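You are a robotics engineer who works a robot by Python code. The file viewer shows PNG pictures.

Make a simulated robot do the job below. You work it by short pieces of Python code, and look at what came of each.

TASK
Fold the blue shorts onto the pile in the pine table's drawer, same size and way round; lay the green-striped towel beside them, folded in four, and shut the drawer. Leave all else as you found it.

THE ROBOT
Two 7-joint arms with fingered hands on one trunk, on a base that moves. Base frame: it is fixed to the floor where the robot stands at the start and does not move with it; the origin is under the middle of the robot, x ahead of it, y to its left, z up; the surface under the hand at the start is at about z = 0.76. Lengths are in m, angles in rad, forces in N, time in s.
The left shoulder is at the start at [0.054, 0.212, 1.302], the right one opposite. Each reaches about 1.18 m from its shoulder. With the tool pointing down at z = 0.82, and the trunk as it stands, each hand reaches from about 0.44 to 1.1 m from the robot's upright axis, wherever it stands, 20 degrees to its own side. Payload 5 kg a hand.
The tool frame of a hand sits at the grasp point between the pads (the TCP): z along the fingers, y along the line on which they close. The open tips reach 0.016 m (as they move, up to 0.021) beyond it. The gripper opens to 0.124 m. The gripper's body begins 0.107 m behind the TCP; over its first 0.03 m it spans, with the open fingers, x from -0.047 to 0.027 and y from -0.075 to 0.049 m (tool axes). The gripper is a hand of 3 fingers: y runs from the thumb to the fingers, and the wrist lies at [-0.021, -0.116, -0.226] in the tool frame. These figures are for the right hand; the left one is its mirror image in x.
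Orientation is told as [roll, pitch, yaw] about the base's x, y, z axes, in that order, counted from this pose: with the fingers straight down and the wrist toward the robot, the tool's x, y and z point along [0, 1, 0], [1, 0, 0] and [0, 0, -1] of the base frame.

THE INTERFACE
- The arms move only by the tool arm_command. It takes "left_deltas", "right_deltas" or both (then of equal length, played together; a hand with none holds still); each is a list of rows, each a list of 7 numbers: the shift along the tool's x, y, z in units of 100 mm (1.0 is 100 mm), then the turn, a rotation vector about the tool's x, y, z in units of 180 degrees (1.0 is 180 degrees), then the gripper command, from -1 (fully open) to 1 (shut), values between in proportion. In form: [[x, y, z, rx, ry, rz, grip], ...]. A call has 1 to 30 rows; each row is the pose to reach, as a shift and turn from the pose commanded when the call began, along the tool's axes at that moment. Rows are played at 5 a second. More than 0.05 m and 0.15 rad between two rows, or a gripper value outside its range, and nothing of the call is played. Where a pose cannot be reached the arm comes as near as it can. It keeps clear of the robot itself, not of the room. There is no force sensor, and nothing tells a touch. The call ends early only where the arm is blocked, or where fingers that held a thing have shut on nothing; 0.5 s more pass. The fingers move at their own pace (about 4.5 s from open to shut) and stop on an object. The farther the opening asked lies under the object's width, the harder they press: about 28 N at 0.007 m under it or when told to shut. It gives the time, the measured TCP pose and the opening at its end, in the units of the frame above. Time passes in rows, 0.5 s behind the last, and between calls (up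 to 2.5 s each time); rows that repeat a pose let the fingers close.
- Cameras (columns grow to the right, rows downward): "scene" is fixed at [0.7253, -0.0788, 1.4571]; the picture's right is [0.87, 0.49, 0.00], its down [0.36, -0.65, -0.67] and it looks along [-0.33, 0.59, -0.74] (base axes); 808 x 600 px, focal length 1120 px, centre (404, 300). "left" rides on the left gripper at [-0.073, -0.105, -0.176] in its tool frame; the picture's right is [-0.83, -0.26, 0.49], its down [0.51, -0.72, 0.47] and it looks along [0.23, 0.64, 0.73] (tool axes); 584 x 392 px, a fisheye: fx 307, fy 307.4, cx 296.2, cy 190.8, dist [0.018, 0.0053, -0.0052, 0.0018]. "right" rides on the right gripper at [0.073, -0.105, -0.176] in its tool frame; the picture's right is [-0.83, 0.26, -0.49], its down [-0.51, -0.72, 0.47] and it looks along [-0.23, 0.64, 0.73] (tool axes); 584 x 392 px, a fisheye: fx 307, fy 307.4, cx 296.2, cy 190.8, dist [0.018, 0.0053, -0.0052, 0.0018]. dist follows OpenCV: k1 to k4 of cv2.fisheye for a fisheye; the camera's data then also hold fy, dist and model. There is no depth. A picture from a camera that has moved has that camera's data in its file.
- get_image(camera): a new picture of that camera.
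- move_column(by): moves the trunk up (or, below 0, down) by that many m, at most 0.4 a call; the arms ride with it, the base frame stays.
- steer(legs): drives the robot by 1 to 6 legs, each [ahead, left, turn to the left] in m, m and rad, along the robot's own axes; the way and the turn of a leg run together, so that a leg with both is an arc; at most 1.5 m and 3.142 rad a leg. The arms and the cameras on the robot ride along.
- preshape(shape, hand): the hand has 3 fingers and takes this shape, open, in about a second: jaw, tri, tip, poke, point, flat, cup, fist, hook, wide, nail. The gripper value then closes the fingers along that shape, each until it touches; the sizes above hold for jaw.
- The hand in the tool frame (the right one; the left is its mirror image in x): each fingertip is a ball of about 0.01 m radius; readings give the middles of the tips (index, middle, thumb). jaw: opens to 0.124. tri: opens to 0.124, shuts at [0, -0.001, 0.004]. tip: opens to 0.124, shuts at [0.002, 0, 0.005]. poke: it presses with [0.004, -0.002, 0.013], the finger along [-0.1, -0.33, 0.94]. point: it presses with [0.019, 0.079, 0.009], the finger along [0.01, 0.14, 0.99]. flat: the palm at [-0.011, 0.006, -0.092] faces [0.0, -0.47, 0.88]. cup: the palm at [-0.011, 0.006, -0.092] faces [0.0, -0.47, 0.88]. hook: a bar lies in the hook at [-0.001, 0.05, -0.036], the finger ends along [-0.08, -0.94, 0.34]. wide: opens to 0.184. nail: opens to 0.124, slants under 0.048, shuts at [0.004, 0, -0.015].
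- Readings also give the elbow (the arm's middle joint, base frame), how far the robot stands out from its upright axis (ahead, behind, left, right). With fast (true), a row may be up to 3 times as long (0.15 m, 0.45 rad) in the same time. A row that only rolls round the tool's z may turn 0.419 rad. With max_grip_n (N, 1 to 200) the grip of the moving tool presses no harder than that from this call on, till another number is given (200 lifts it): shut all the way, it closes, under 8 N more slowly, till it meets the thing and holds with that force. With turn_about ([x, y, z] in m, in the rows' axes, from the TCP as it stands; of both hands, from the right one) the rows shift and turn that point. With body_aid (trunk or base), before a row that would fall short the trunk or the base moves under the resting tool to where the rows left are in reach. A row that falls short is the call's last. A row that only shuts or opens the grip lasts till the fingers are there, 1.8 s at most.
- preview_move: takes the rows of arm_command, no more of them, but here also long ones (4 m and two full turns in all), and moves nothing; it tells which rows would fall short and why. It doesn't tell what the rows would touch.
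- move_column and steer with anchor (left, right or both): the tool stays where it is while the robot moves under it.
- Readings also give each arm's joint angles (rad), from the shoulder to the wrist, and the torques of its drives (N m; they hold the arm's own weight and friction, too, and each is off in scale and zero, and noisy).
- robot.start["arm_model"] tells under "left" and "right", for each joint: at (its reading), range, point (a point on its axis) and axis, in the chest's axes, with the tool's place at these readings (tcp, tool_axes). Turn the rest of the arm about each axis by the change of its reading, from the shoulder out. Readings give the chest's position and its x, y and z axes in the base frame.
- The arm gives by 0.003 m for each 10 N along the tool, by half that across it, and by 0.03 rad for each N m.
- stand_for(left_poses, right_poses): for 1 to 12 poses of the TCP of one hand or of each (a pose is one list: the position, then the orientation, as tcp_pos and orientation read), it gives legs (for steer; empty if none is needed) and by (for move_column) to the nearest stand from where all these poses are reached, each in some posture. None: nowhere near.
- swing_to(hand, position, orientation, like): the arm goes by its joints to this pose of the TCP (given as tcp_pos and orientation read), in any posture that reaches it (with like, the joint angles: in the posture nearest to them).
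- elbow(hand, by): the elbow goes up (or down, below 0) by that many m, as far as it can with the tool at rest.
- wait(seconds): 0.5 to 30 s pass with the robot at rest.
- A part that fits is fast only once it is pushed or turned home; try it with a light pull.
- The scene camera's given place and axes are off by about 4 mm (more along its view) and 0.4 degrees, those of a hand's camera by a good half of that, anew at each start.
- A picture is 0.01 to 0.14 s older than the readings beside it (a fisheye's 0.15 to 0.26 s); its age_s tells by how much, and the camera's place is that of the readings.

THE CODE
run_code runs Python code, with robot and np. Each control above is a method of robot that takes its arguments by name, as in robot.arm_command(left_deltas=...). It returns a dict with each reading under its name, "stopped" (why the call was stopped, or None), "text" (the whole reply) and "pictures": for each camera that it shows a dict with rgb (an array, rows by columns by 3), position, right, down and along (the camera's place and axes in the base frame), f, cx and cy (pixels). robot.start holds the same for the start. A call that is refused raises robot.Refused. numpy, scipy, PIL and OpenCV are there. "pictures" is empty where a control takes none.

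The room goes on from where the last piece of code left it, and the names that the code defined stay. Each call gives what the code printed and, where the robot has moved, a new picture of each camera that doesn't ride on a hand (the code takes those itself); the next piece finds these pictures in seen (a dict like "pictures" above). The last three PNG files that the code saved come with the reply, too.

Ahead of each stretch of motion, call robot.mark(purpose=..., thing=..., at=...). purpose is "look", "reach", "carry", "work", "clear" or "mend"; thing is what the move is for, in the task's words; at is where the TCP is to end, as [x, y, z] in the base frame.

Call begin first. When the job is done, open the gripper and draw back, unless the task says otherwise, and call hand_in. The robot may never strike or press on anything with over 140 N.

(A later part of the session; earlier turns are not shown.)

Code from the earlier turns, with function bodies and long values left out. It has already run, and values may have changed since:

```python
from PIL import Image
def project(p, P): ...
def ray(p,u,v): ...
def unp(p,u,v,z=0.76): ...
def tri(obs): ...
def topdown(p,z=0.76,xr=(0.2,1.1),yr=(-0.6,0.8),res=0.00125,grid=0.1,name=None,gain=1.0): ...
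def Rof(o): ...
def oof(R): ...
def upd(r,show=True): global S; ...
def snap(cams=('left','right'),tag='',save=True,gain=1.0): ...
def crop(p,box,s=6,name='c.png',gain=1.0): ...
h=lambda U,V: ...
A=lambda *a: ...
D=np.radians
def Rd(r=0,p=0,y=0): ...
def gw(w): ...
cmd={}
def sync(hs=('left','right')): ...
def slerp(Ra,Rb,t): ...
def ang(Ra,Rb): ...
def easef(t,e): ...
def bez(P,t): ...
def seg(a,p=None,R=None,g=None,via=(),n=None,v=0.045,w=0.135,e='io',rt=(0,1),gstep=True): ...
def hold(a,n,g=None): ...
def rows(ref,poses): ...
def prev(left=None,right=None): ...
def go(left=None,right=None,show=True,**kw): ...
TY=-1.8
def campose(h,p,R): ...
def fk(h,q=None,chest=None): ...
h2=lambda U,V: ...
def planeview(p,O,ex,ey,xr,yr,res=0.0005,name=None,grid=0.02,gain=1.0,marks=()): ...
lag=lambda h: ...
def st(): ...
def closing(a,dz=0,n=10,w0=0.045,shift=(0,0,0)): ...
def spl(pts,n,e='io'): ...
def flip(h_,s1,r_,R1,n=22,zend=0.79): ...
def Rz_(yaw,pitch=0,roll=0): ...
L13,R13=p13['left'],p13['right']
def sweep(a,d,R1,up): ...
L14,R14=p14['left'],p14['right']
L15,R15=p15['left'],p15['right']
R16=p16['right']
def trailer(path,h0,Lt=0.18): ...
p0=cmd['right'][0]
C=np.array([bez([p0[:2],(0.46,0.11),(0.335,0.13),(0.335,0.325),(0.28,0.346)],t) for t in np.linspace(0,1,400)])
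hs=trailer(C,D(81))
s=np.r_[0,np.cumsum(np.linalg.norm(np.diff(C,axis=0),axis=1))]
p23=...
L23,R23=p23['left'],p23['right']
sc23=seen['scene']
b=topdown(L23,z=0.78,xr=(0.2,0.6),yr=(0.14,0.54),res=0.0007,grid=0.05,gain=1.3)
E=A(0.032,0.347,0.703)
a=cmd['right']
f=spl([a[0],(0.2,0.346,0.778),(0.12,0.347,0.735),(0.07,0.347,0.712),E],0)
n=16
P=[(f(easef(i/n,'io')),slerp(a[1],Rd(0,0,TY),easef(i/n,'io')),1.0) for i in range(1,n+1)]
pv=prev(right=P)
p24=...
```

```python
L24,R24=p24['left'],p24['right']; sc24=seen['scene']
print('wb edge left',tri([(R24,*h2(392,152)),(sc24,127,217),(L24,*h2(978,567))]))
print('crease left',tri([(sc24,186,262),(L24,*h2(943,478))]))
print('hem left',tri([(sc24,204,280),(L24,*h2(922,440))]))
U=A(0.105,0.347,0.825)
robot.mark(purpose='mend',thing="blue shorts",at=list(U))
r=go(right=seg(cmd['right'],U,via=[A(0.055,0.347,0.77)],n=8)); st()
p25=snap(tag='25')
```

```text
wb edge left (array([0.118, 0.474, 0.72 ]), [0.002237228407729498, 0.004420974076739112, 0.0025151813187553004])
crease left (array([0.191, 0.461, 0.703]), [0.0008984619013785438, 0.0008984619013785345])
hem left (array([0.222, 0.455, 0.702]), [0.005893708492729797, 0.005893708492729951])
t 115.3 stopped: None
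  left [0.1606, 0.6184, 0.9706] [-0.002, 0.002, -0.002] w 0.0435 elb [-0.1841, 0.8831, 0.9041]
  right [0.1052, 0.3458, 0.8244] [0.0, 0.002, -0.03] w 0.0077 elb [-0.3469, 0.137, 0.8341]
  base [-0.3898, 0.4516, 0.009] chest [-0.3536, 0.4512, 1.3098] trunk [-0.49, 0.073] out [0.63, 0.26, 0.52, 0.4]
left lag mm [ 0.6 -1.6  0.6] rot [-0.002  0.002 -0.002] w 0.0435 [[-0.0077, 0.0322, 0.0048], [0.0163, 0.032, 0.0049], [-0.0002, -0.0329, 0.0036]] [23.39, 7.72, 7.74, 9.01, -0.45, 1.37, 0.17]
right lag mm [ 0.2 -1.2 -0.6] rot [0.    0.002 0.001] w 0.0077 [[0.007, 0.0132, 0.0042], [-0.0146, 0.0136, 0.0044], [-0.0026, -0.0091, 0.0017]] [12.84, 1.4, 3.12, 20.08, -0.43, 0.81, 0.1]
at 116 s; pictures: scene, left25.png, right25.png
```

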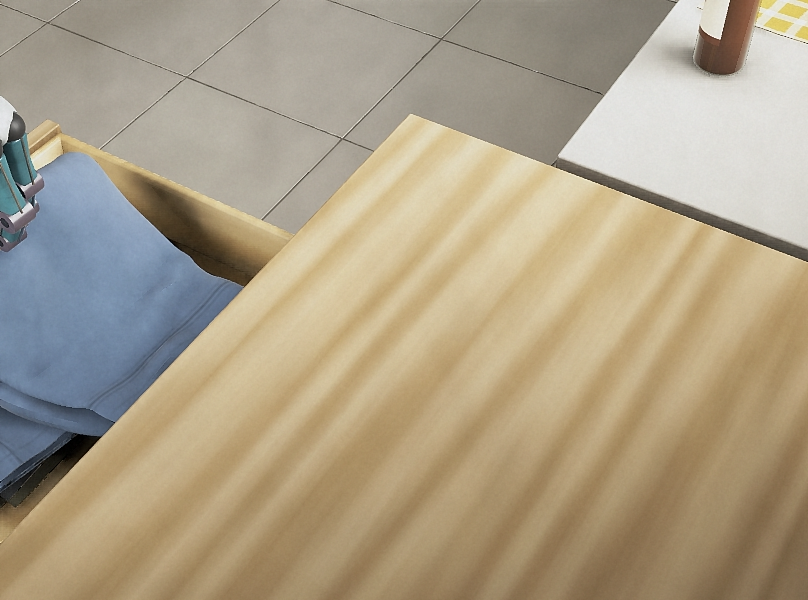

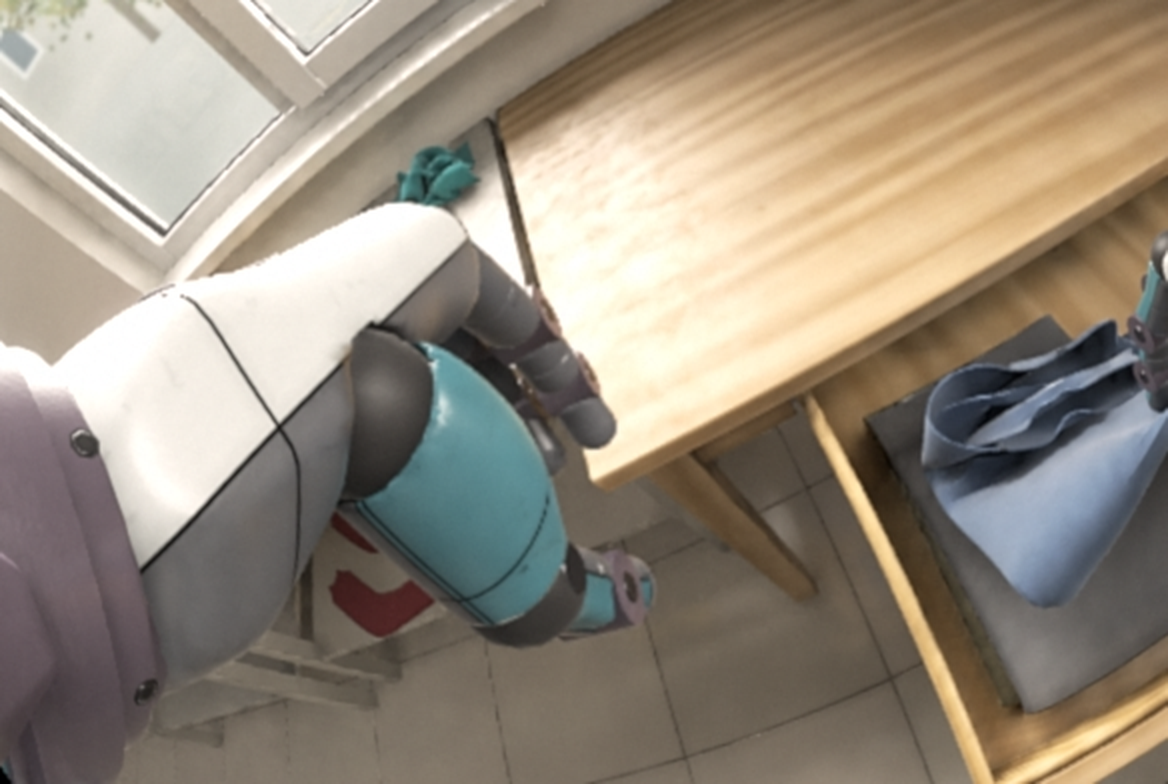

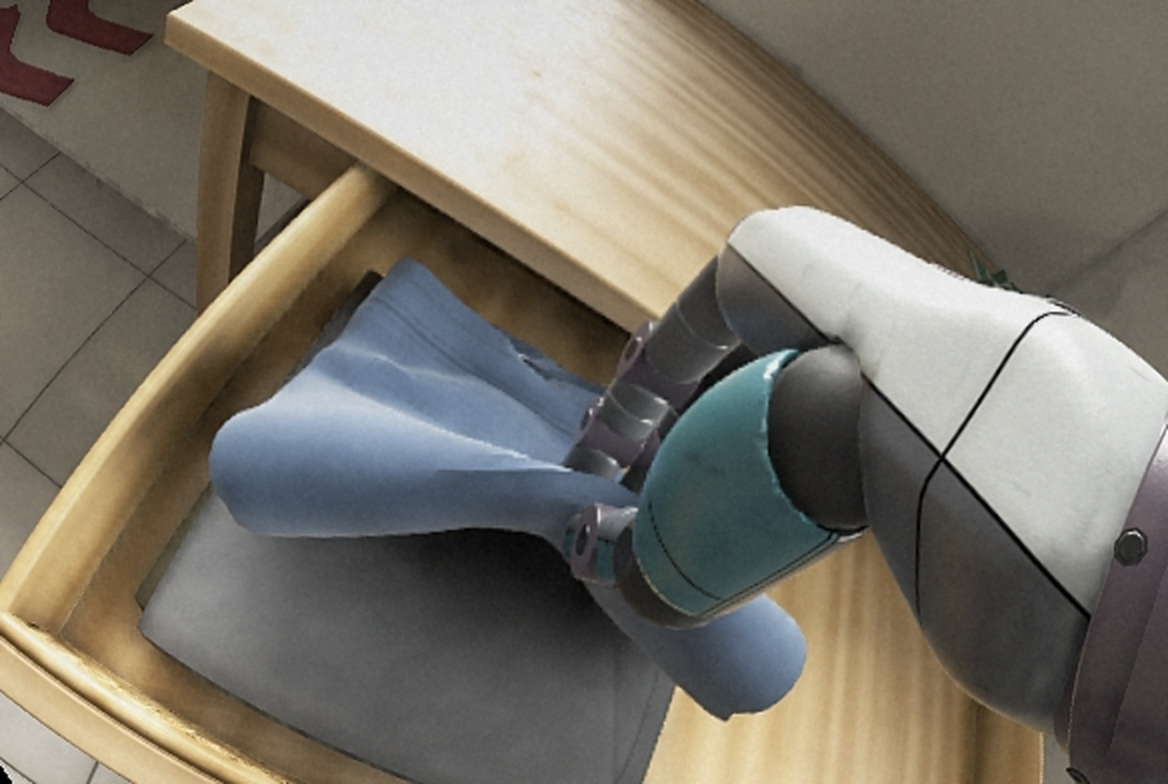

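```python
E=A(0.028,0.348,0.70)
robot.mark(purpose='carry',thing="blue shorts",at=list(E))
r=go(right=seg(cmd['right'],E,via=[A(0.04,0.348,0.775)],n=9)); st()
p26=snap(tag='26')
```

```text
t 118.4 stopped: None
  left [0.1595, 0.6185, 0.9708] [-0.002, 0.0, 0.0] w 0.0435 elb [-0.1841, 0.8831, 0.9041]
  right [0.0285, 0.3466, 0.702] [0.002, -0.002, -0.032] w 0.0078 elb [-0.4691, 0.1121, 0.86]
  base [-0.3898, 0.4516, 0.009] chest [-0.3544, 0.4513, 1.3099] trunk [-0.49, 0.073] out [0.63, 0.26, 0.52, 0.42]
left lag mm [-0.5 -1.5  0.8] rot [-0.002 -0.     0.   ] w 0.0435 [[-0.0077, 0.0322, 0.0048], [0.0163, 0.032, 0.0049], [-0.0002, -0.0329, 0.0036]] [24.23, 8.84, 8.79, 8.33, -0.62, 1.27, 0.24]
right lag mm [ 0.5 -1.4  2. ] rot [ 0.002 -0.002 -0.001] w 0.0078 [[0.007, 0.0132, 0.0042], [-0.0146, 0.0136, 0.0044], [-0.0026, -0.0091, 0.0017]] [0.14, 3.39, 1.56, 17.1, 0.02, -0.15, -0.04]
at 119 s; pictures: scene, left26.png, right26.png
```

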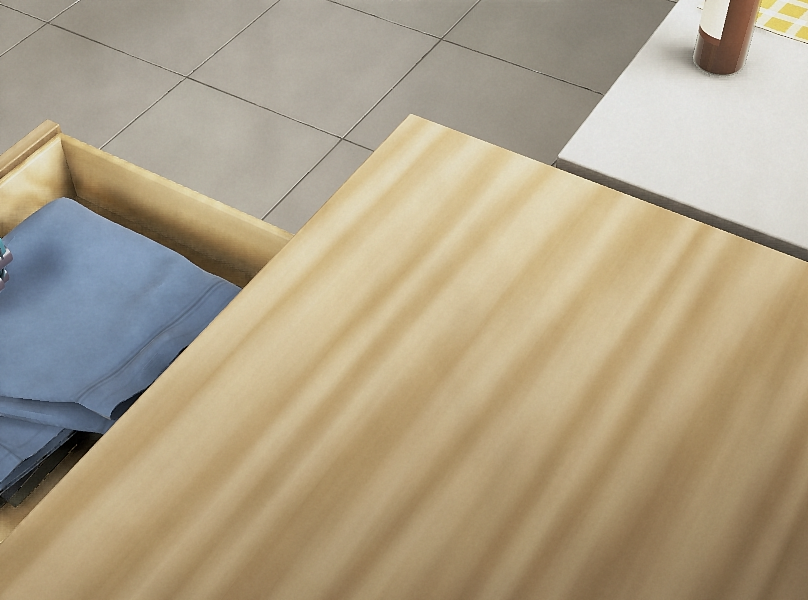

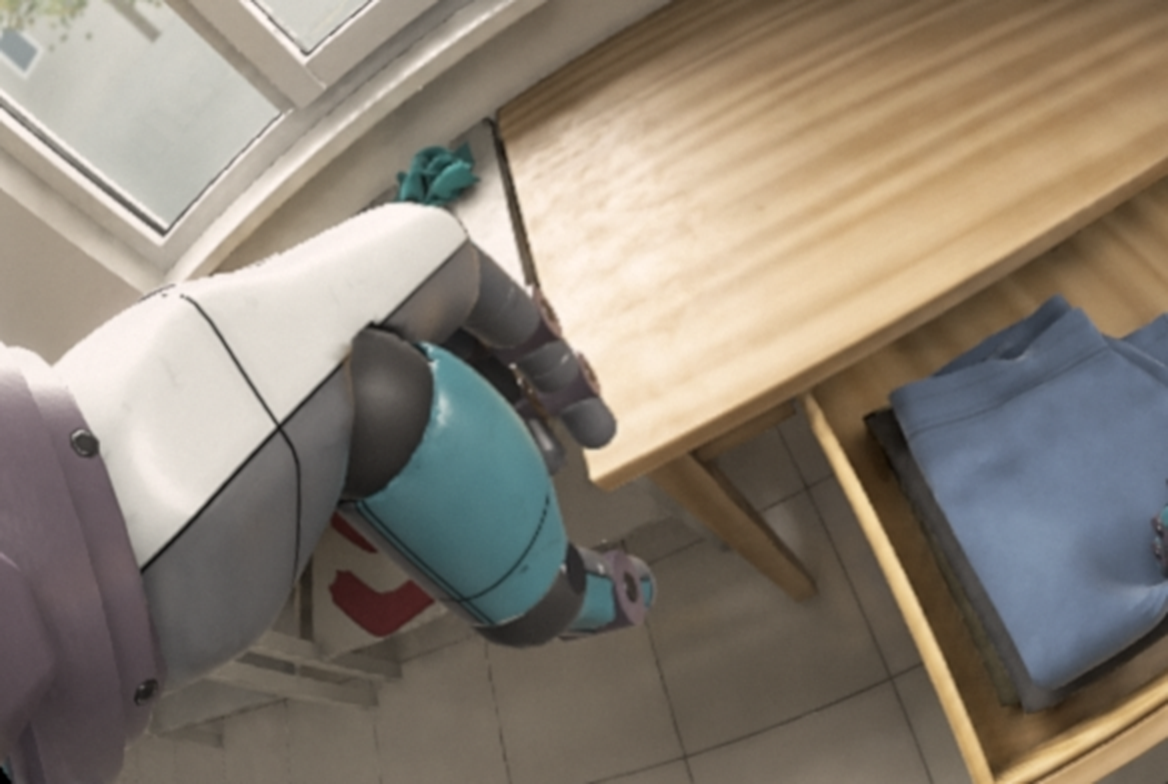

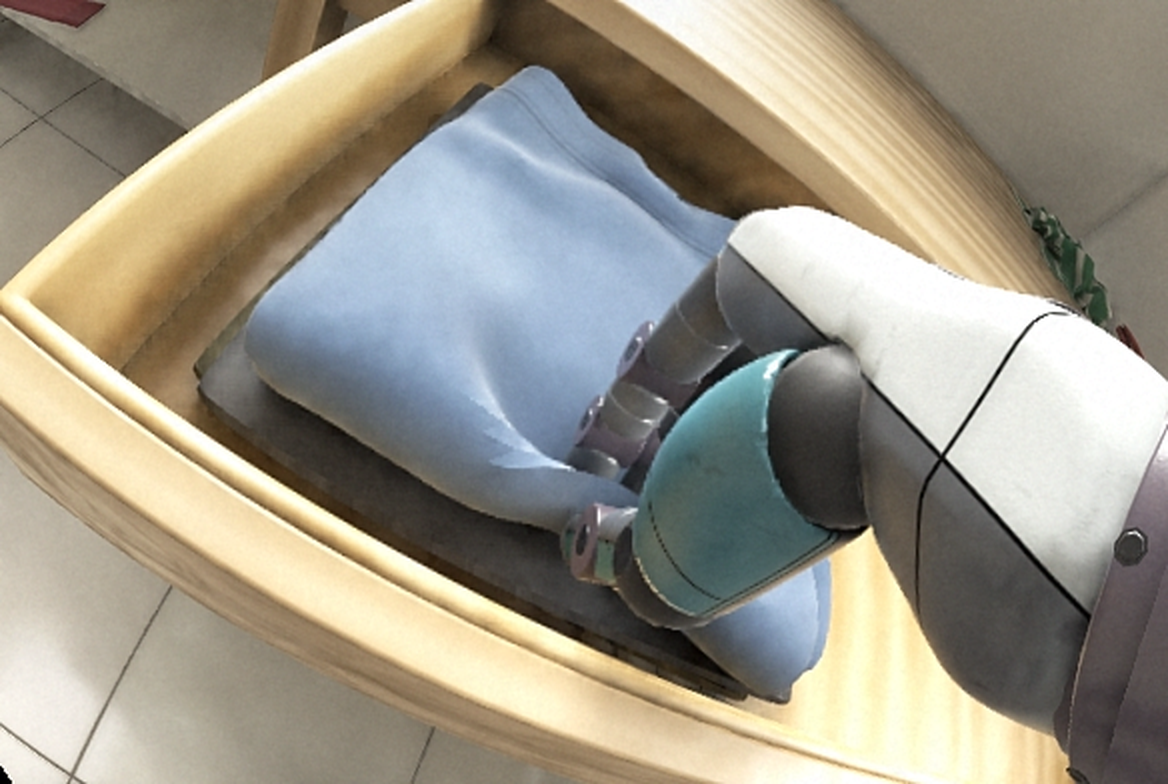

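```python
a=cmd['right']
P=[(a[0]+A(0.001*i,0,0.002*i),a[1],gw(0.03)) for i in range(1,5)]
P+=seg(P[-1],A(0.2,0.22,0.95),Rd(0,0,-10),gw(0.045),via=[P[-1][0]+A(0,0,0.15)],e='io')
PL=hold(cmd['left'],4)+seg(cmd['left'],A(0.12,0.56,0.96),n=len(P)-4)
robot.mark(purpose='clear',thing="blue shorts",at=list(P[-1][0]))
pv=prev(right=P,left=PL)
if 'every row' in pv['text']:
    r=go(right=P,left=PL); st()
    p27=snap(tag='27')
    topdown(p27['left'],z=0.685,xr=(-0.1,0.35),yr=(0.1,0.6),res=0.0007,grid=0.05,gain=1.3,name='d.png')
```

```text
every row is in reach
left fingertips at the last pose, as now bent (base frame): [[0.152, 0.55, 0.956], [0.152, 0.574, 0.956], [0.087, 0.558, 0.957]]
right fingertips at the last pose, as now bent (base frame): [[0.214, 0.223, 0.946], [0.211, 0.202, 0.946], [0.191, 0.217, 0.948]]
t 121.8 stopped: None
  left [0.1202, 0.5586, 0.9603] [-0.002, 0.0, 0.0] w 0.0435 elb [-0.185, 0.846, 0.886]
  right [0.2004, 0.2187, 0.9497] [-0.002, 0.003, -0.173] w 0.0445 elb [-0.206, 0.1061, 0.8591]
  base [-0.3898, 0.4515, 0.009] chest [-0.3537, 0.4515, 1.3097] trunk [-0.49, 0.073] out [0.66, 0.26, 0.48, 0.42]
left lag mm [ 0.2 -1.4  0.3] rot [-0.002 -0.     0.   ] w 0.0435 [[-0.0077, 0.0322, 0.0048], [0.0163, 0.032, 0.0049], [-0.0002, -0.0329, 0.0036]] [23.32, 3.81, 6.65, 8.83, -0.59, 1.21, 0.17]
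right lag mm [ 0.4 -1.3 -0.3] rot [-0.001  0.003  0.002] w 0.0445 [[0.009, 0.0316, 0.005], [-0.0165, 0.0326, 0.0056], [0.0005, -0.0336, 0.0032]] [21.62, 6.78, 4.82, 15.93, -0.4, 0.89, 0.08]
at 122 s; pictures: scene, left27.png, right27.png, d.png
```

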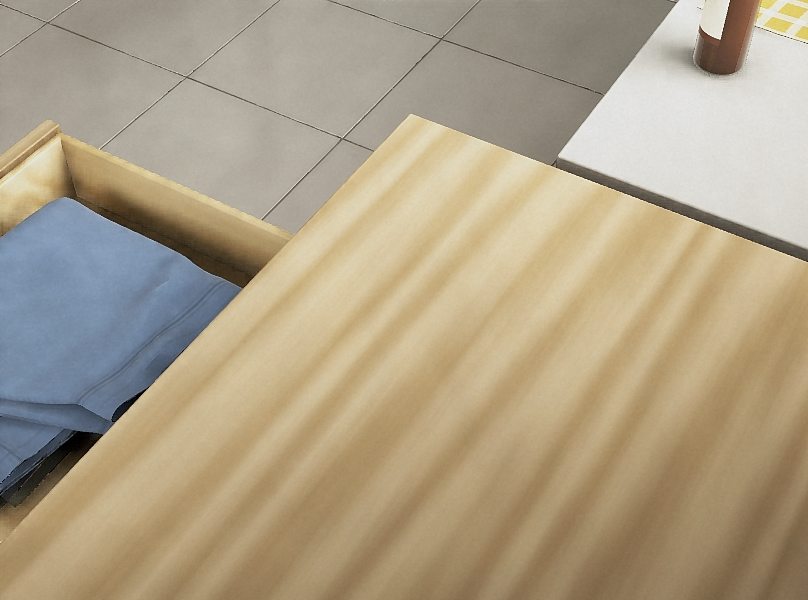

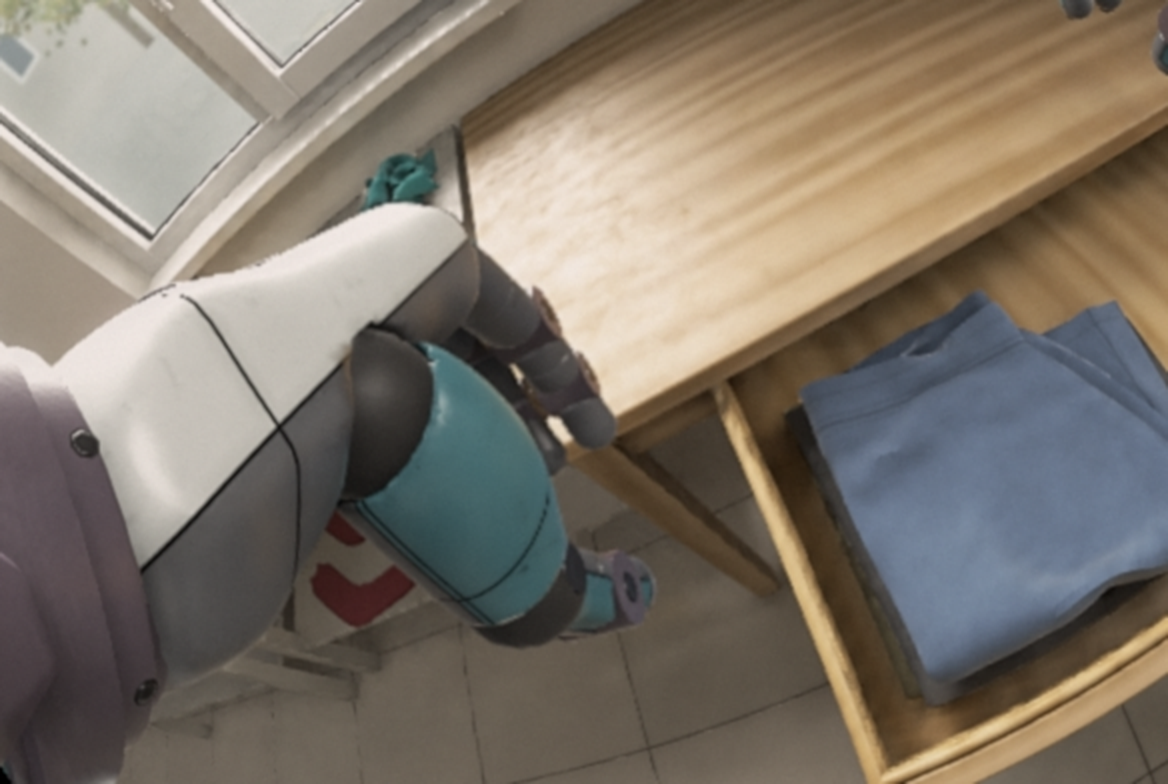

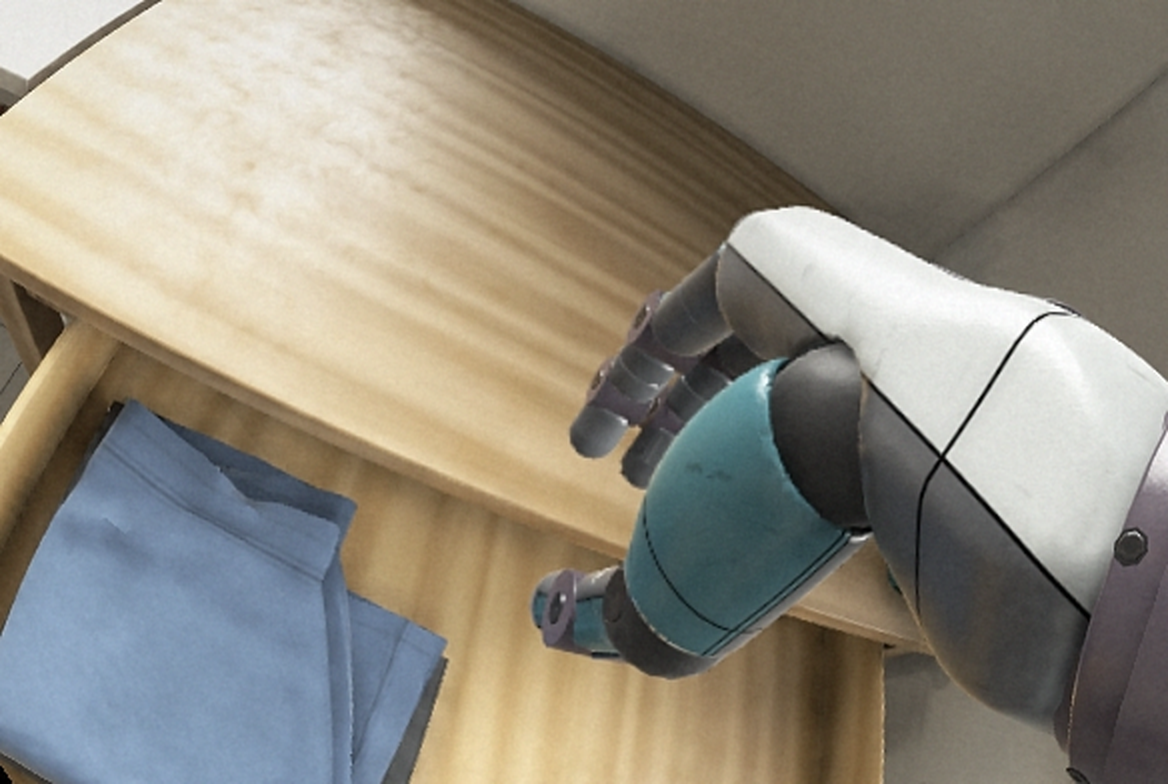

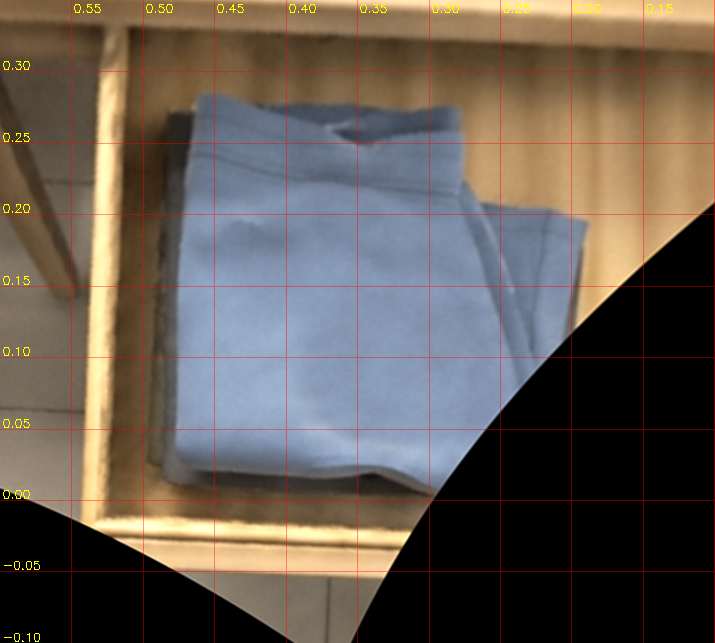

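```python
robot.mark(purpose='reach',thing="green-striped towel",at=[0.55,-0.12,0.93])
r=upd(robot.steer(legs=[[0.0,-0.19,0]])); sync()
tgt=A(0.55,-0.14,0.93); Rt=Rd(0,-12,-48)
c=campose('right',tgt,Rt); print(c['position'],project(c,[[0.87,-0.2,0.76],[0.58,-0.17,0.76],[0.6,-0.4,0.76],[0.88,-0.4,0.76]]))
P=seg(cmd['right'],tgt,Rt)
pv=prev(right=P)
if 'every row' in pv['text']:
    r=go(right=P); st()
    p28=snap(['right'],tag='28',gain=1.3)
    topdown(p28['right'],z=0.77,xr=(0.4,1.0),yr=(-0.55,0.05),res=0.0007,grid=0.05,gain=1.5,name='d.png')
```

```text
t 124.3 stopped: None
  left [0.1231, 0.3637, 0.9601] [-0.003, 0.0, -0.005] w 0.0435 elb [-0.1799, 0.652, 0.8861]
  right [0.2011, 0.024, 0.9495] [-0.004, 0.002, -0.178] w 0.0445 elb [-0.207, -0.087, 0.8591]
  base [-0.3851, 0.2571, -0.001] chest [-0.3516, 0.2596, 1.3096] trunk [-0.491, 0.073] out [0.66, 0.26, 0.48, 0.42]
[0.512 0.011 1.079] [[165.911 123.989]
 [224.128 294.027]
 [330.627 238.092]
 [255.032 122.984]]
every row is in reach
right fingertips at the last pose, as now bent (base frame): [[0.578, -0.158, 0.932], [0.56, -0.175, 0.932], [0.529, -0.117, 0.92]]
t 127.0 stopped: None
  left [0.123, 0.3624, 0.9604] [-0.002, 0.0, -0.007] w 0.0435 elb [-0.1801, 0.651, 0.886]
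  right [0.5497, -0.1409, 0.9298] [-0.004, -0.207, -0.834] w 0.0445 elb [0.009, -0.049, 0.9801]
  base [-0.3851, 0.2567, -0.001] chest [-0.3517, 0.2579, 1.3096] trunk [-0.491, 0.073] out [0.99, 0.26, 0.48, 0.47]
left lag mm [-0.1 -1.3  0.3] rot [ 0.001 -0.    -0.002] w 0.0435 [[-0.0077, 0.0322, 0.0048], [0.0163, 0.032, 0.0049], [-0.0002, -0.0329, 0.0036]] [23.42, 4.33, 8.16, 9.39, -0.5, 1.26, 0.21]
right lag mm [-0.3 -0.9 -0.2] rot [-0.001  0.005  0.003] w 0.0445 [[0.009, 0.0316, 0.005], [-0.0165, 0.0326, 0.0056], [0.0005, -0.0336, 0.0032]] [42.54, 6.06, 3.73, 21.29, -1.2, 0.78, 0.11]
at 127 s; pictures: scene, right28.png, d.png
```

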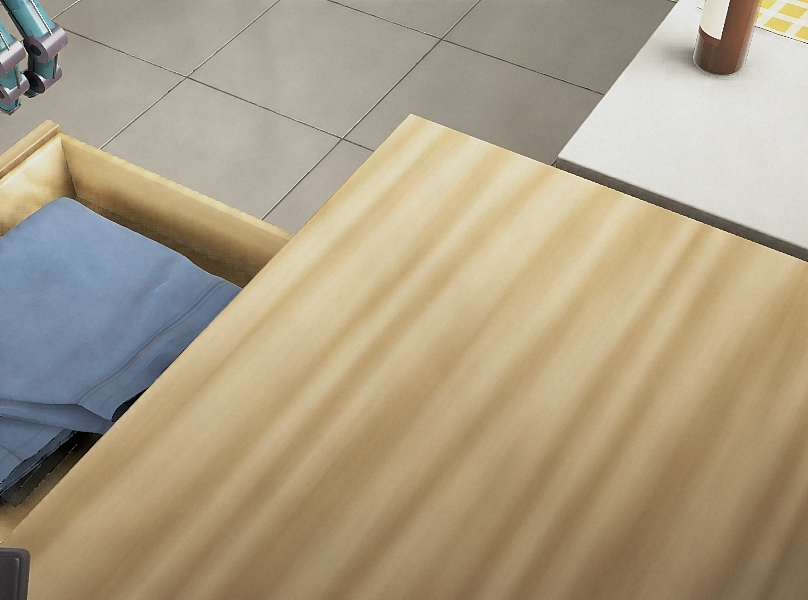

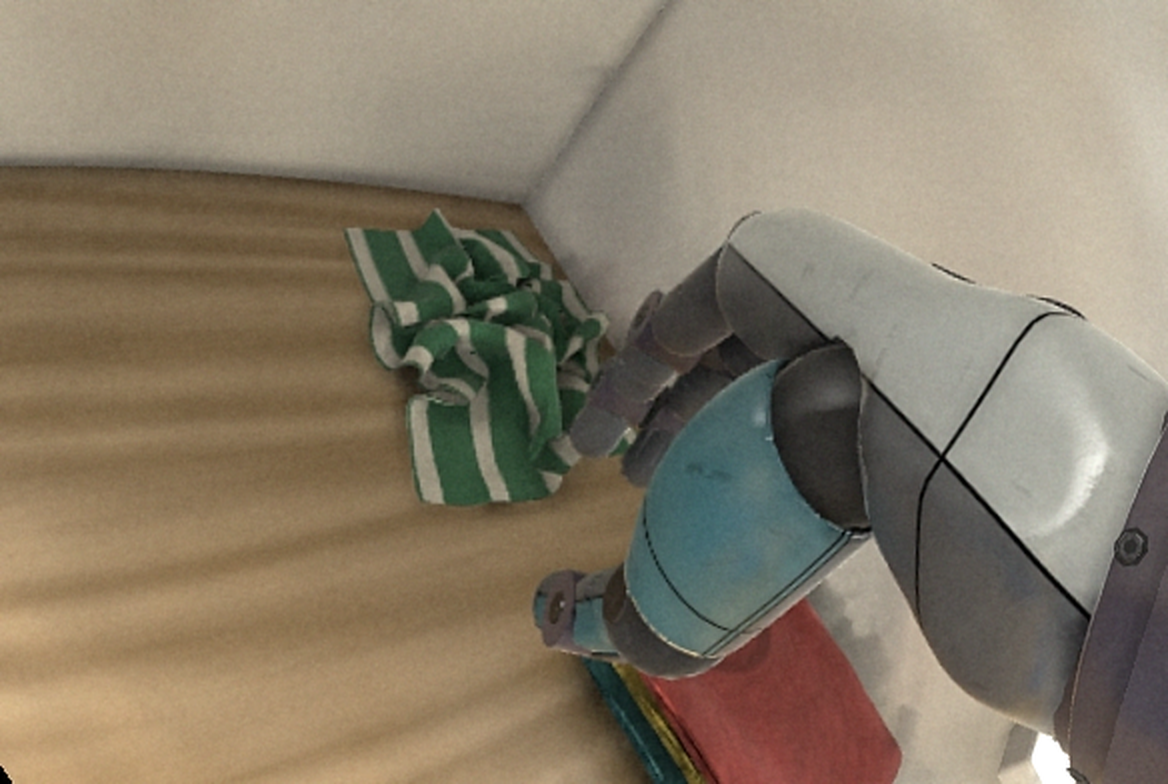

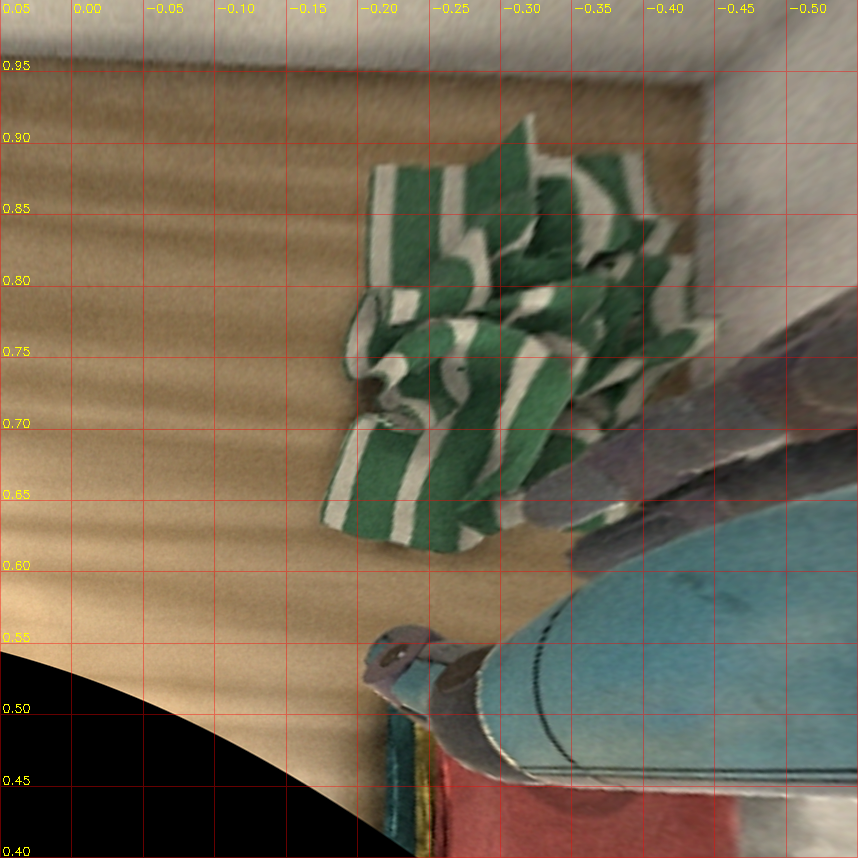

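```python
for uv in[(30,1),(33,11),(39,13),(5,14),(4,30)]:
    d=ray(R15,*uv); o=R15['position']
    print(uv,[ (o+d*(y-o[1])/d[1]-A(-0.39,0.4515,0)).round(3) for y in(0.37,0.45,0.53)])
print('R16'); 
crop(R16,(0,0,60,40),s=10,name='c.png')
R28=p28['right']
print('near-left corner',tri([(R28,*h2(419,502)),(R14,*h2(842,584))]), unp(R28,*h2(419,502),0.763))
print('far-left',tri([(R28,*h2(344,229)),(R13,*h2(975,68))]))
print('near-right',unp(R14,*h2(948,760),0.765))
crop(R28,(165,95,325,265),s=6,name='d.png',gain=1.8)
for pit in(0,-8):
    prev(right=[(A(0.66,-0.205,0.775),Rd(0,pit,-35),0)])
print(robot.stand_for(right_poses=[[0.66,-0.205,0.775,0,0,-0.6]])['text'])
```

```text
(30, 1) [array([ 0.276, -0.082,  0.726]), array([ 0.191, -0.002,  0.667]), array([0.105, 0.079, 0.608])]
(33, 11) [array([ 0.286, -0.082,  0.708]), array([ 0.202, -0.002,  0.645]), array([0.119, 0.079, 0.583])]
(39, 13) [array([ 0.302, -0.082,  0.71 ]), array([ 0.222, -0.002,  0.647]), array([0.142, 0.079, 0.584])]
(5, 14) [array([ 0.198, -0.082,  0.675]), array([ 0.098, -0.002,  0.605]), array([-0.003,  0.079,  0.536])]
(4, 30) [array([ 0.192, -0.082,  0.635]), array([ 0.09 , -0.002,  0.558]), array([-0.011,  0.079,  0.48 ])]
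R16
near-left corner (array([ 0.641, -0.187,  0.753]), [0.0036462514800453152, 0.0036462514800451934]) [ 0.637 -0.177  0.763]
far-left (array([ 0.878, -0.21 ,  0.771]), [0.0026484229835292954, 0.002648422983529306])
near-right [ 0.617 -0.394  0.765]
right hand would fall short: row 1 (row 1: the arm is stretched; short by 0.037 m and 0.052 rad; the last pose is in reach with the trunk moved by -0.1 m; with body_aid the robot looks for a place from which the rows are in reach)
right fingertips at the last pose, as now bent (base frame): [[0.691, -0.216, 0.77], [0.677, -0.236, 0.77], [0.633, -0.186, 0.772]]
right hand would fall short: row 1 (row 1: the arm is stretched; short by 0.017 m and 0.017 rad; the last pose is in reach with the trunk moved by -0.05 m; with body_aid the robot looks for a place from which the rows are in reach)
right fingertips at the last pose, as now bent (base frame): [[0.692, -0.216, 0.774], [0.677, -0.237, 0.774], [0.634, -0.187, 0.767]]
legs: [[0.225, -0.075, 0.0]]
by: 0.0
at 127 s; pictures: scene, c.png, d.png
```

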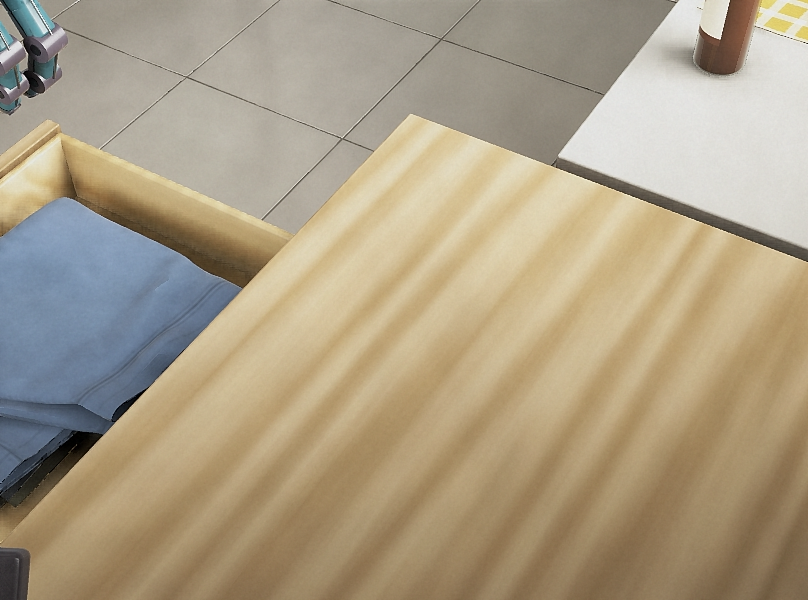

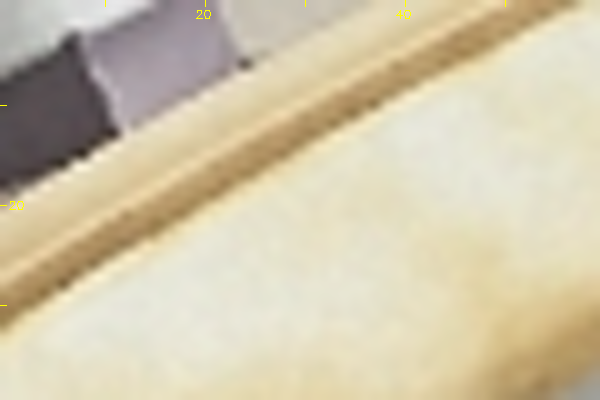

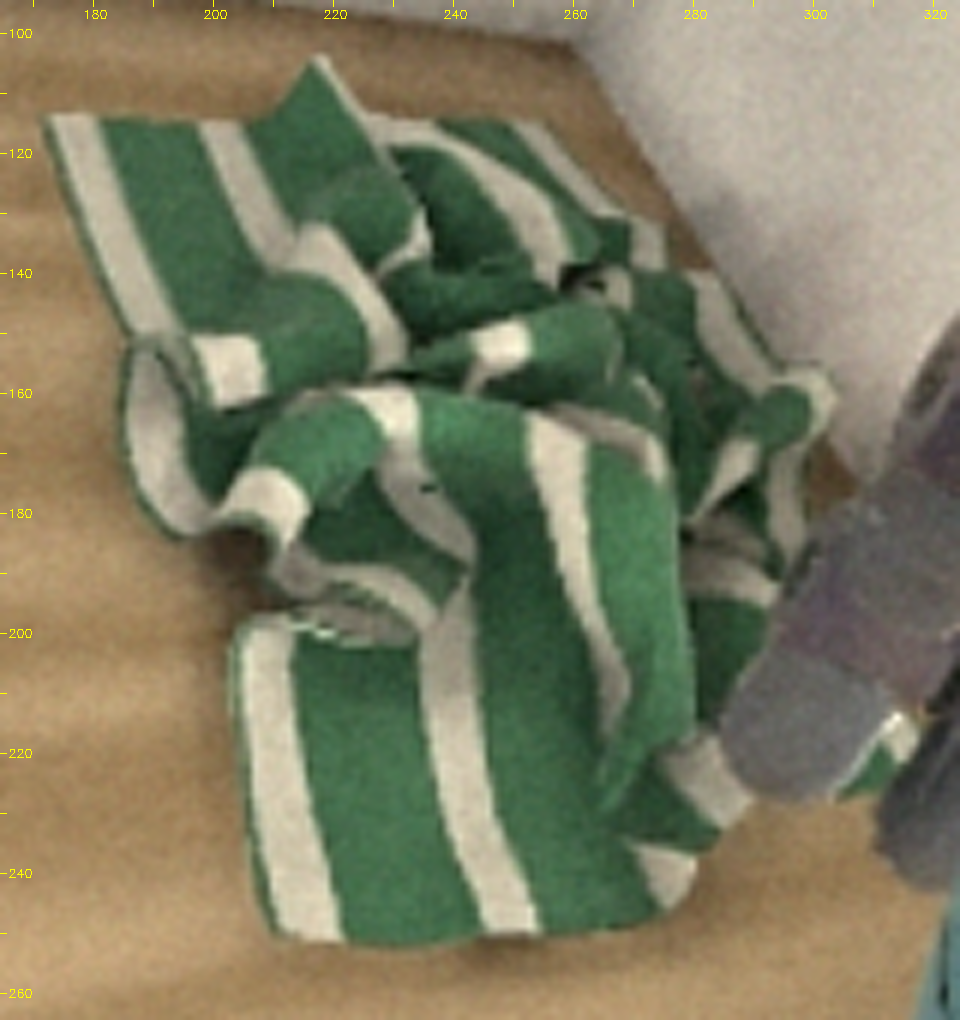

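```python
robot.mark(purpose='reach',thing="green-striped towel",at=[0.656,-0.204,0.775])
r=upd(robot.steer(legs=[[0.055,0,0]])); sync()
Rt=Rd(0,0,-50)
P=seg(cmd['right'],A(0.648,-0.195,0.83),Rt,gw(0.04),e='o')
pv=prev(right=P+seg(P[-1],A(0.656,-0.204,0.772)))
if 'every row' in pv['text'] and not r['stopped']:
    r=go(right=P); st()
    p29=snap(['right'],tag='29',gain=1.3)
    topdown(p29['right'],z=0.763,xr=(0.52,0.82),yr=(-0.36,-0.06),res=0.0004,grid=0.02,gain=1.5,name='d.png')
```

```text
t 128.6 stopped: None
  left [0.1794, 0.3614, 0.961] [-0.002, 0.0, -0.009] w 0.0435 elb [-0.122, 0.651, 0.886]
  right [0.6053, -0.1431, 0.9312] [0.0, -0.209, -0.838] w 0.0445 elb [0.066, -0.0498, 0.9798]
  base [-0.3281, 0.2532, -0.002] chest [-0.2959, 0.2577, 1.3097] trunk [-0.491, 0.073] out [0.99, 0.26, 0.48, 0.47]
every row is in reach
right fingertips at the last pose, as now bent (base frame): [[0.684, -0.223, 0.766], [0.665, -0.239, 0.766], [0.636, -0.179, 0.768]]
t 129.8 stopped: None
  left [0.1808, 0.3612, 0.9603] [-0.002, 0.0, -0.009] w 0.0435 elb [-0.122, 0.651, 0.886]
  right [0.6493, -0.1948, 0.8291] [-0.002, -0.001, -0.874] w 0.0387 elb [0.1199, -0.055, 1.0511]
  base [-0.328, 0.2532, -0.002] chest [-0.2939, 0.2578, 1.3097] trunk [-0.491, 0.073] out [1.04, 0.26, 0.48, 0.53]
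left lag mm [ 1.4 -0.2 -0.7] rot [0. 0. 0.] w 0.0435 [[-0.0077, 0.0322, 0.0048], [0.0163, 0.032, 0.0049], [-0.0002, -0.0329, 0.0036]] [23.48, 3.83, 8.0, 8.42, -0.53, 1.16, 0.06]
right lag mm [ 1.3  0.2 -0.9] rot [-0.002  0.001 -0.001] w 0.0387 [[0.0093, 0.0297, 0.0049], [-0.0162, 0.0302, 0.0048], [0.0004, -0.0298, 0.0038]] [47.53, 6.86, 1.61, 22.43, -0.92, 0.58, 0.1]
at 130 s; pictures: scene, right29.png, d.png
```

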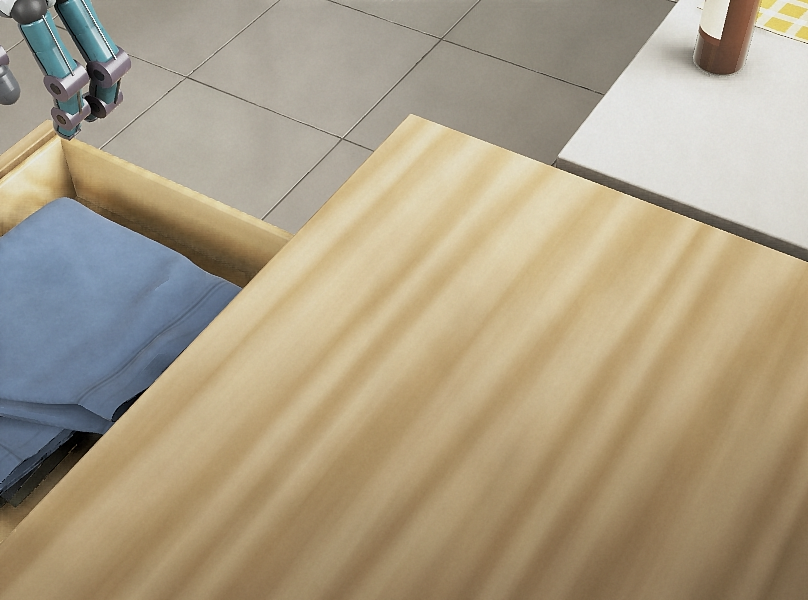

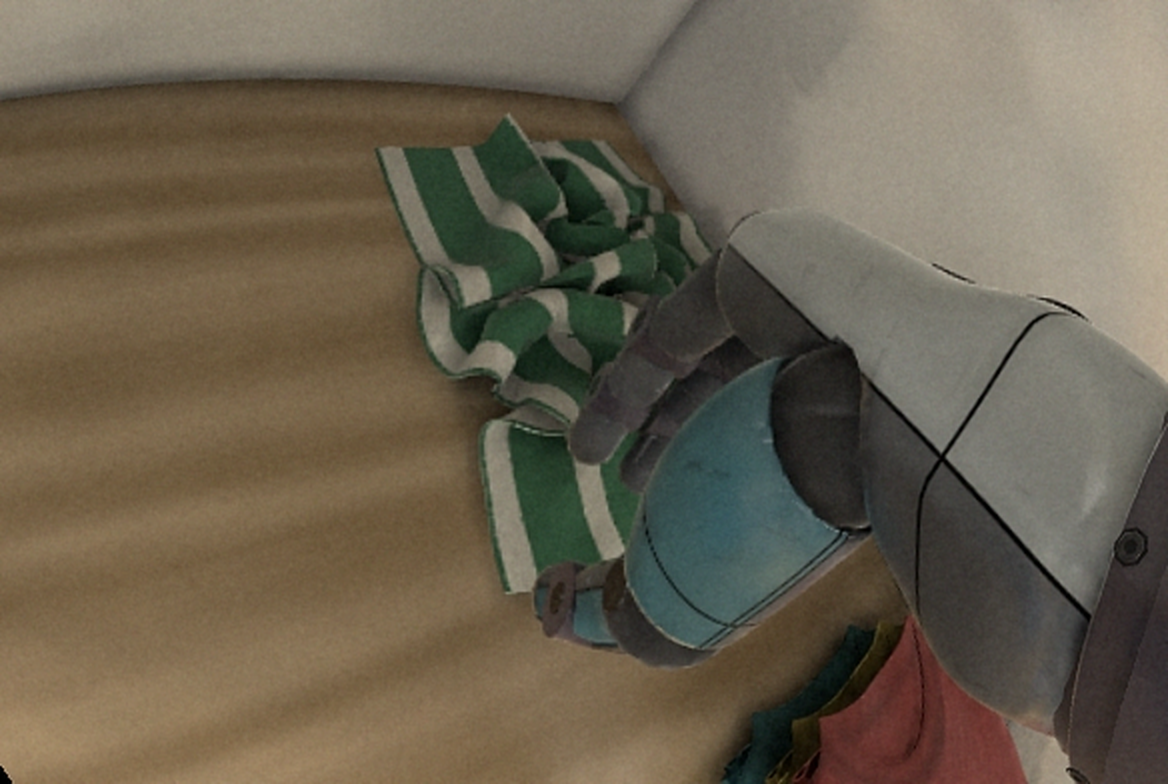

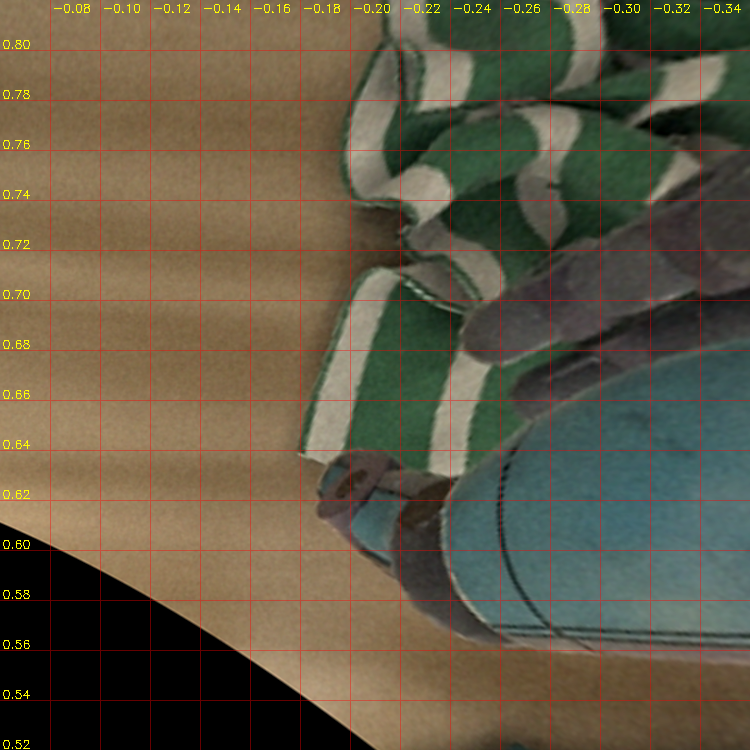

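```python
Rt=Rd(0,-1.5,-56); GT=A(0.658,-0.210,0.772)
r=go(right=seg(cmd['right'],GT,Rt,via=[GT+A(0,0,0.03)],n=5,e='o')); st()
dz=float(np.clip(lag('right')[2]-0.0028,-0.005,0.004)); print('dz',dz)
r=go(right=closing(cmd['right'],dz,n=9,w0=0.04)); st()
robot.mark(purpose='carry',thing="green-striped towel",at=[0.5,0.45,0.82])
if not r['stopped']:
    r=go(right=seg(cmd['right'],cmd['right'][0]+A(-0.015,0.05,0.05),Rd(0,-10,-56),n=4,e='i')); st()
p30=snap(['right'],tag='30',gain=1.4)
```

```text
t 131.2 stopped: None
  left [0.1798, 0.3618, 0.9605] [-0.003, 0.0, -0.009] w 0.0435 elb [-0.122, 0.651, 0.886]
  right [0.659, -0.21, 0.7755] [0.003, -0.023, -0.972] w 0.0402 elb [0.1501, -0.0469, 1.1018]
  base [-0.3281, 0.2532, -0.002] chest [-0.2957, 0.2584, 1.3101] trunk [-0.491, 0.073] out [1.04, 0.26, 0.48, 0.55]
left lag mm [ 0.4  0.4 -0.5] rot [-0.001  0.    -0.   ] w 0.0435 [[-0.0077, 0.0322, 0.0048], [0.0163, 0.032, 0.0049], [-0.0002, -0.0329, 0.0036]] [22.8, 4.71, 6.73, 8.51, -0.75, 1.27, 0.18]
right lag mm [1.  0.  3.5] rot [ 0.004 -0.001  0.005] w 0.0402 [[0.0093, 0.0297, 0.0049], [-0.0165, 0.0299, 0.0041], [0.0004, -0.0299, 0.004]] [44.37, 3.73, 0.63, 16.25, -0.35, 0.31, -0.11]
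dz 0.0006999999999999476
t 134.1 stopped: None
  left [0.1804, 0.3617, 0.9604] [-0.002, 0.0, -0.009] w 0.0435 elb [-0.122, 0.651, 0.886]
  right [0.6592, -0.2099, 0.7729] [0.003, -0.026, -0.972] w 0.0059 elb [0.1482, -0.047, 1.0968]
  base [-0.328, 0.2532, -0.002] chest [-0.2946, 0.2582, 1.3096] trunk [-0.491, 0.073] out [1.04, 0.26, 0.48, 0.54]
left lag mm [ 1.   0.3 -0.6] rot [0. 0. 0.] w 0.0435 [[-0.0077, 0.0322, 0.0048], [0.0163, 0.032, 0.0049], [-0.0002, -0.0329, 0.0036]] [23.9, 4.67, 7.9, 9.14, -0.51, 1.14, 0.09]
right lag mm [1.2 0.1 0.2] rot [ 0.002 -0.002  0.005] w 0.0059 [[0.0087, 0.0102, 0.0034], [-0.0142, 0.0064, 0.0011], [-0.0012, 0.0011, -0.0023]] [47.89, 3.72, 0.76, 18.8, -0.9, 0.28, -0.04]
t 135.5 stopped: stopped in row 4 (right hand): the held thing left the tool; the commanded pose is now the measured one
  left [0.1808, 0.3612, 0.9603] [-0.002, 0.0, -0.009] w 0.0435 elb [-0.122, 0.651, 0.886]
  right [0.6435, -0.16, 0.8212] [-0.002, -0.176, -0.981] w 0.0 elb [0.098, -0.0311, 1.0111]
  base [-0.328, 0.2532, -0.002] chest [-0.2941, 0.2575, 1.3095] trunk [-0.491, 0.073] out [1.01, 0.26, 0.48, 0.48]
STOPPED stopped in row 4 (right hand): the held thing left the tool; the commanded pose is now the measured one
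left lag mm [ 1.4 -0.2 -0.7] rot [0. 0. 0.] w 0.0435 [[-0.0077, 0.0322, 0.0048], [0.0163, 0.032, 0.0049], [-0.0002, -0.0329, 0.0036]] [23.2, 4.79, 6.48, 8.47, -0.66, 1.12, 0.01]
right lag mm [0. 0. 0.] rot [0. 0. 0.] w 0.0 [[0.0075, 0.007, 0.0048], [-0.0151, 0.0047, 0.0026], [-0.0006, -0.0039, 0.0028]] [47.41, 4.42, 2.4, 21.68, -1.14, 0.52, 0.01]
at 136 s; pictures: scene, right30.png
```

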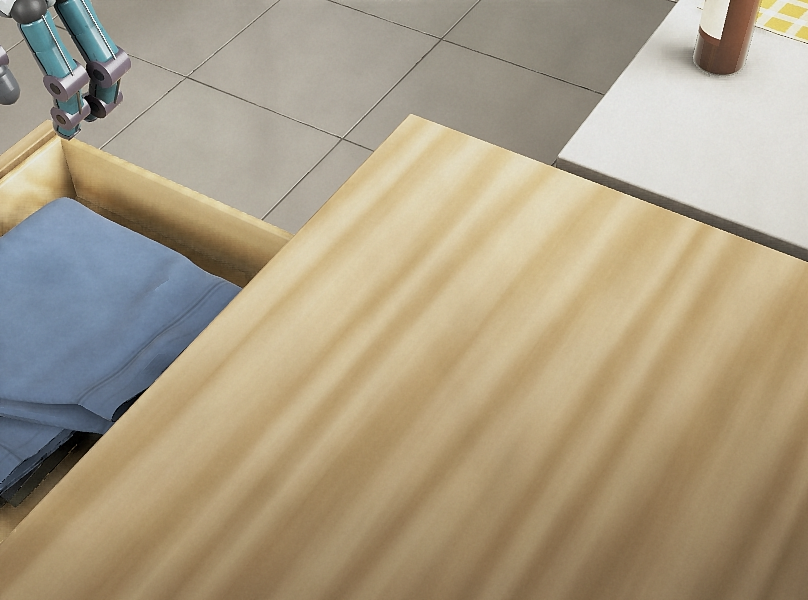

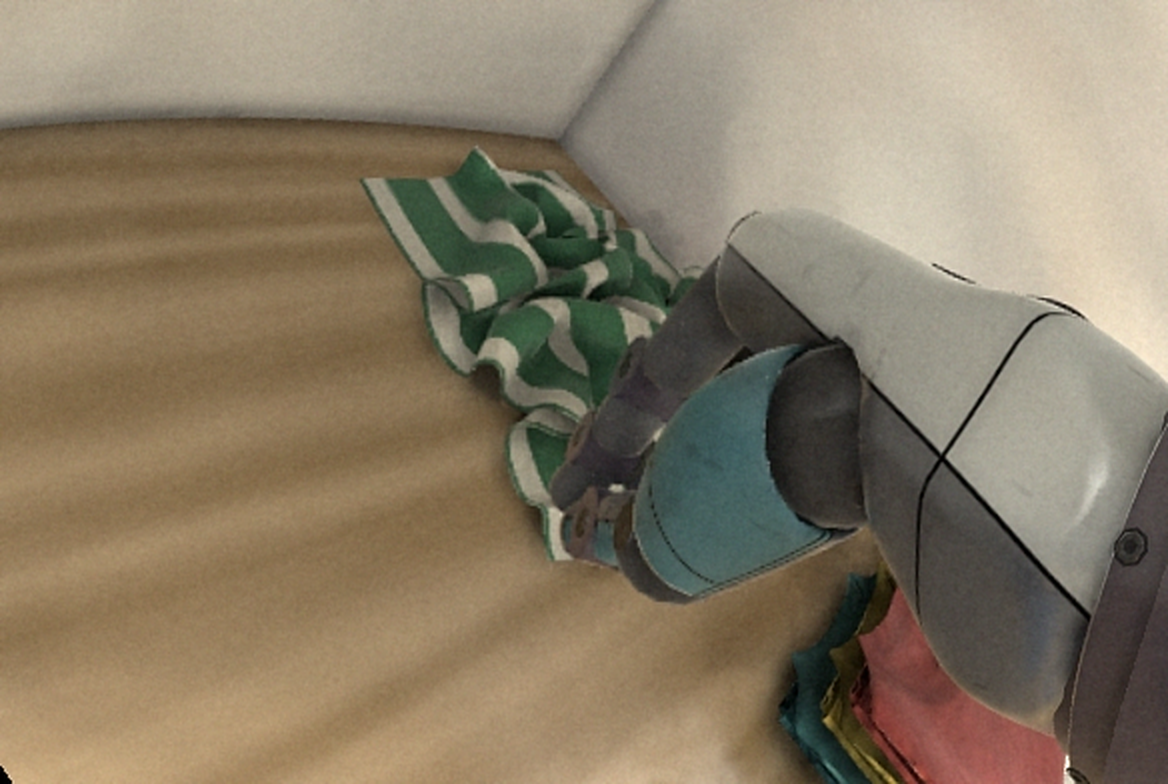

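```python
R30=p30['right']
print(unp(R30,*h2(551,561),0.763))
topdown(R30,z=0.763,xr=(0.52,0.82),yr=(-0.36,-0.06),res=0.0004,grid=0.02,gain=1.8,name='d.png')
crop(R30,(230,180,340,300),s=7,name='c.png',gain=2)
```

```text
[ 0.642 -0.175  0.763]
at 136 s; pictures: d.png, c.png
```

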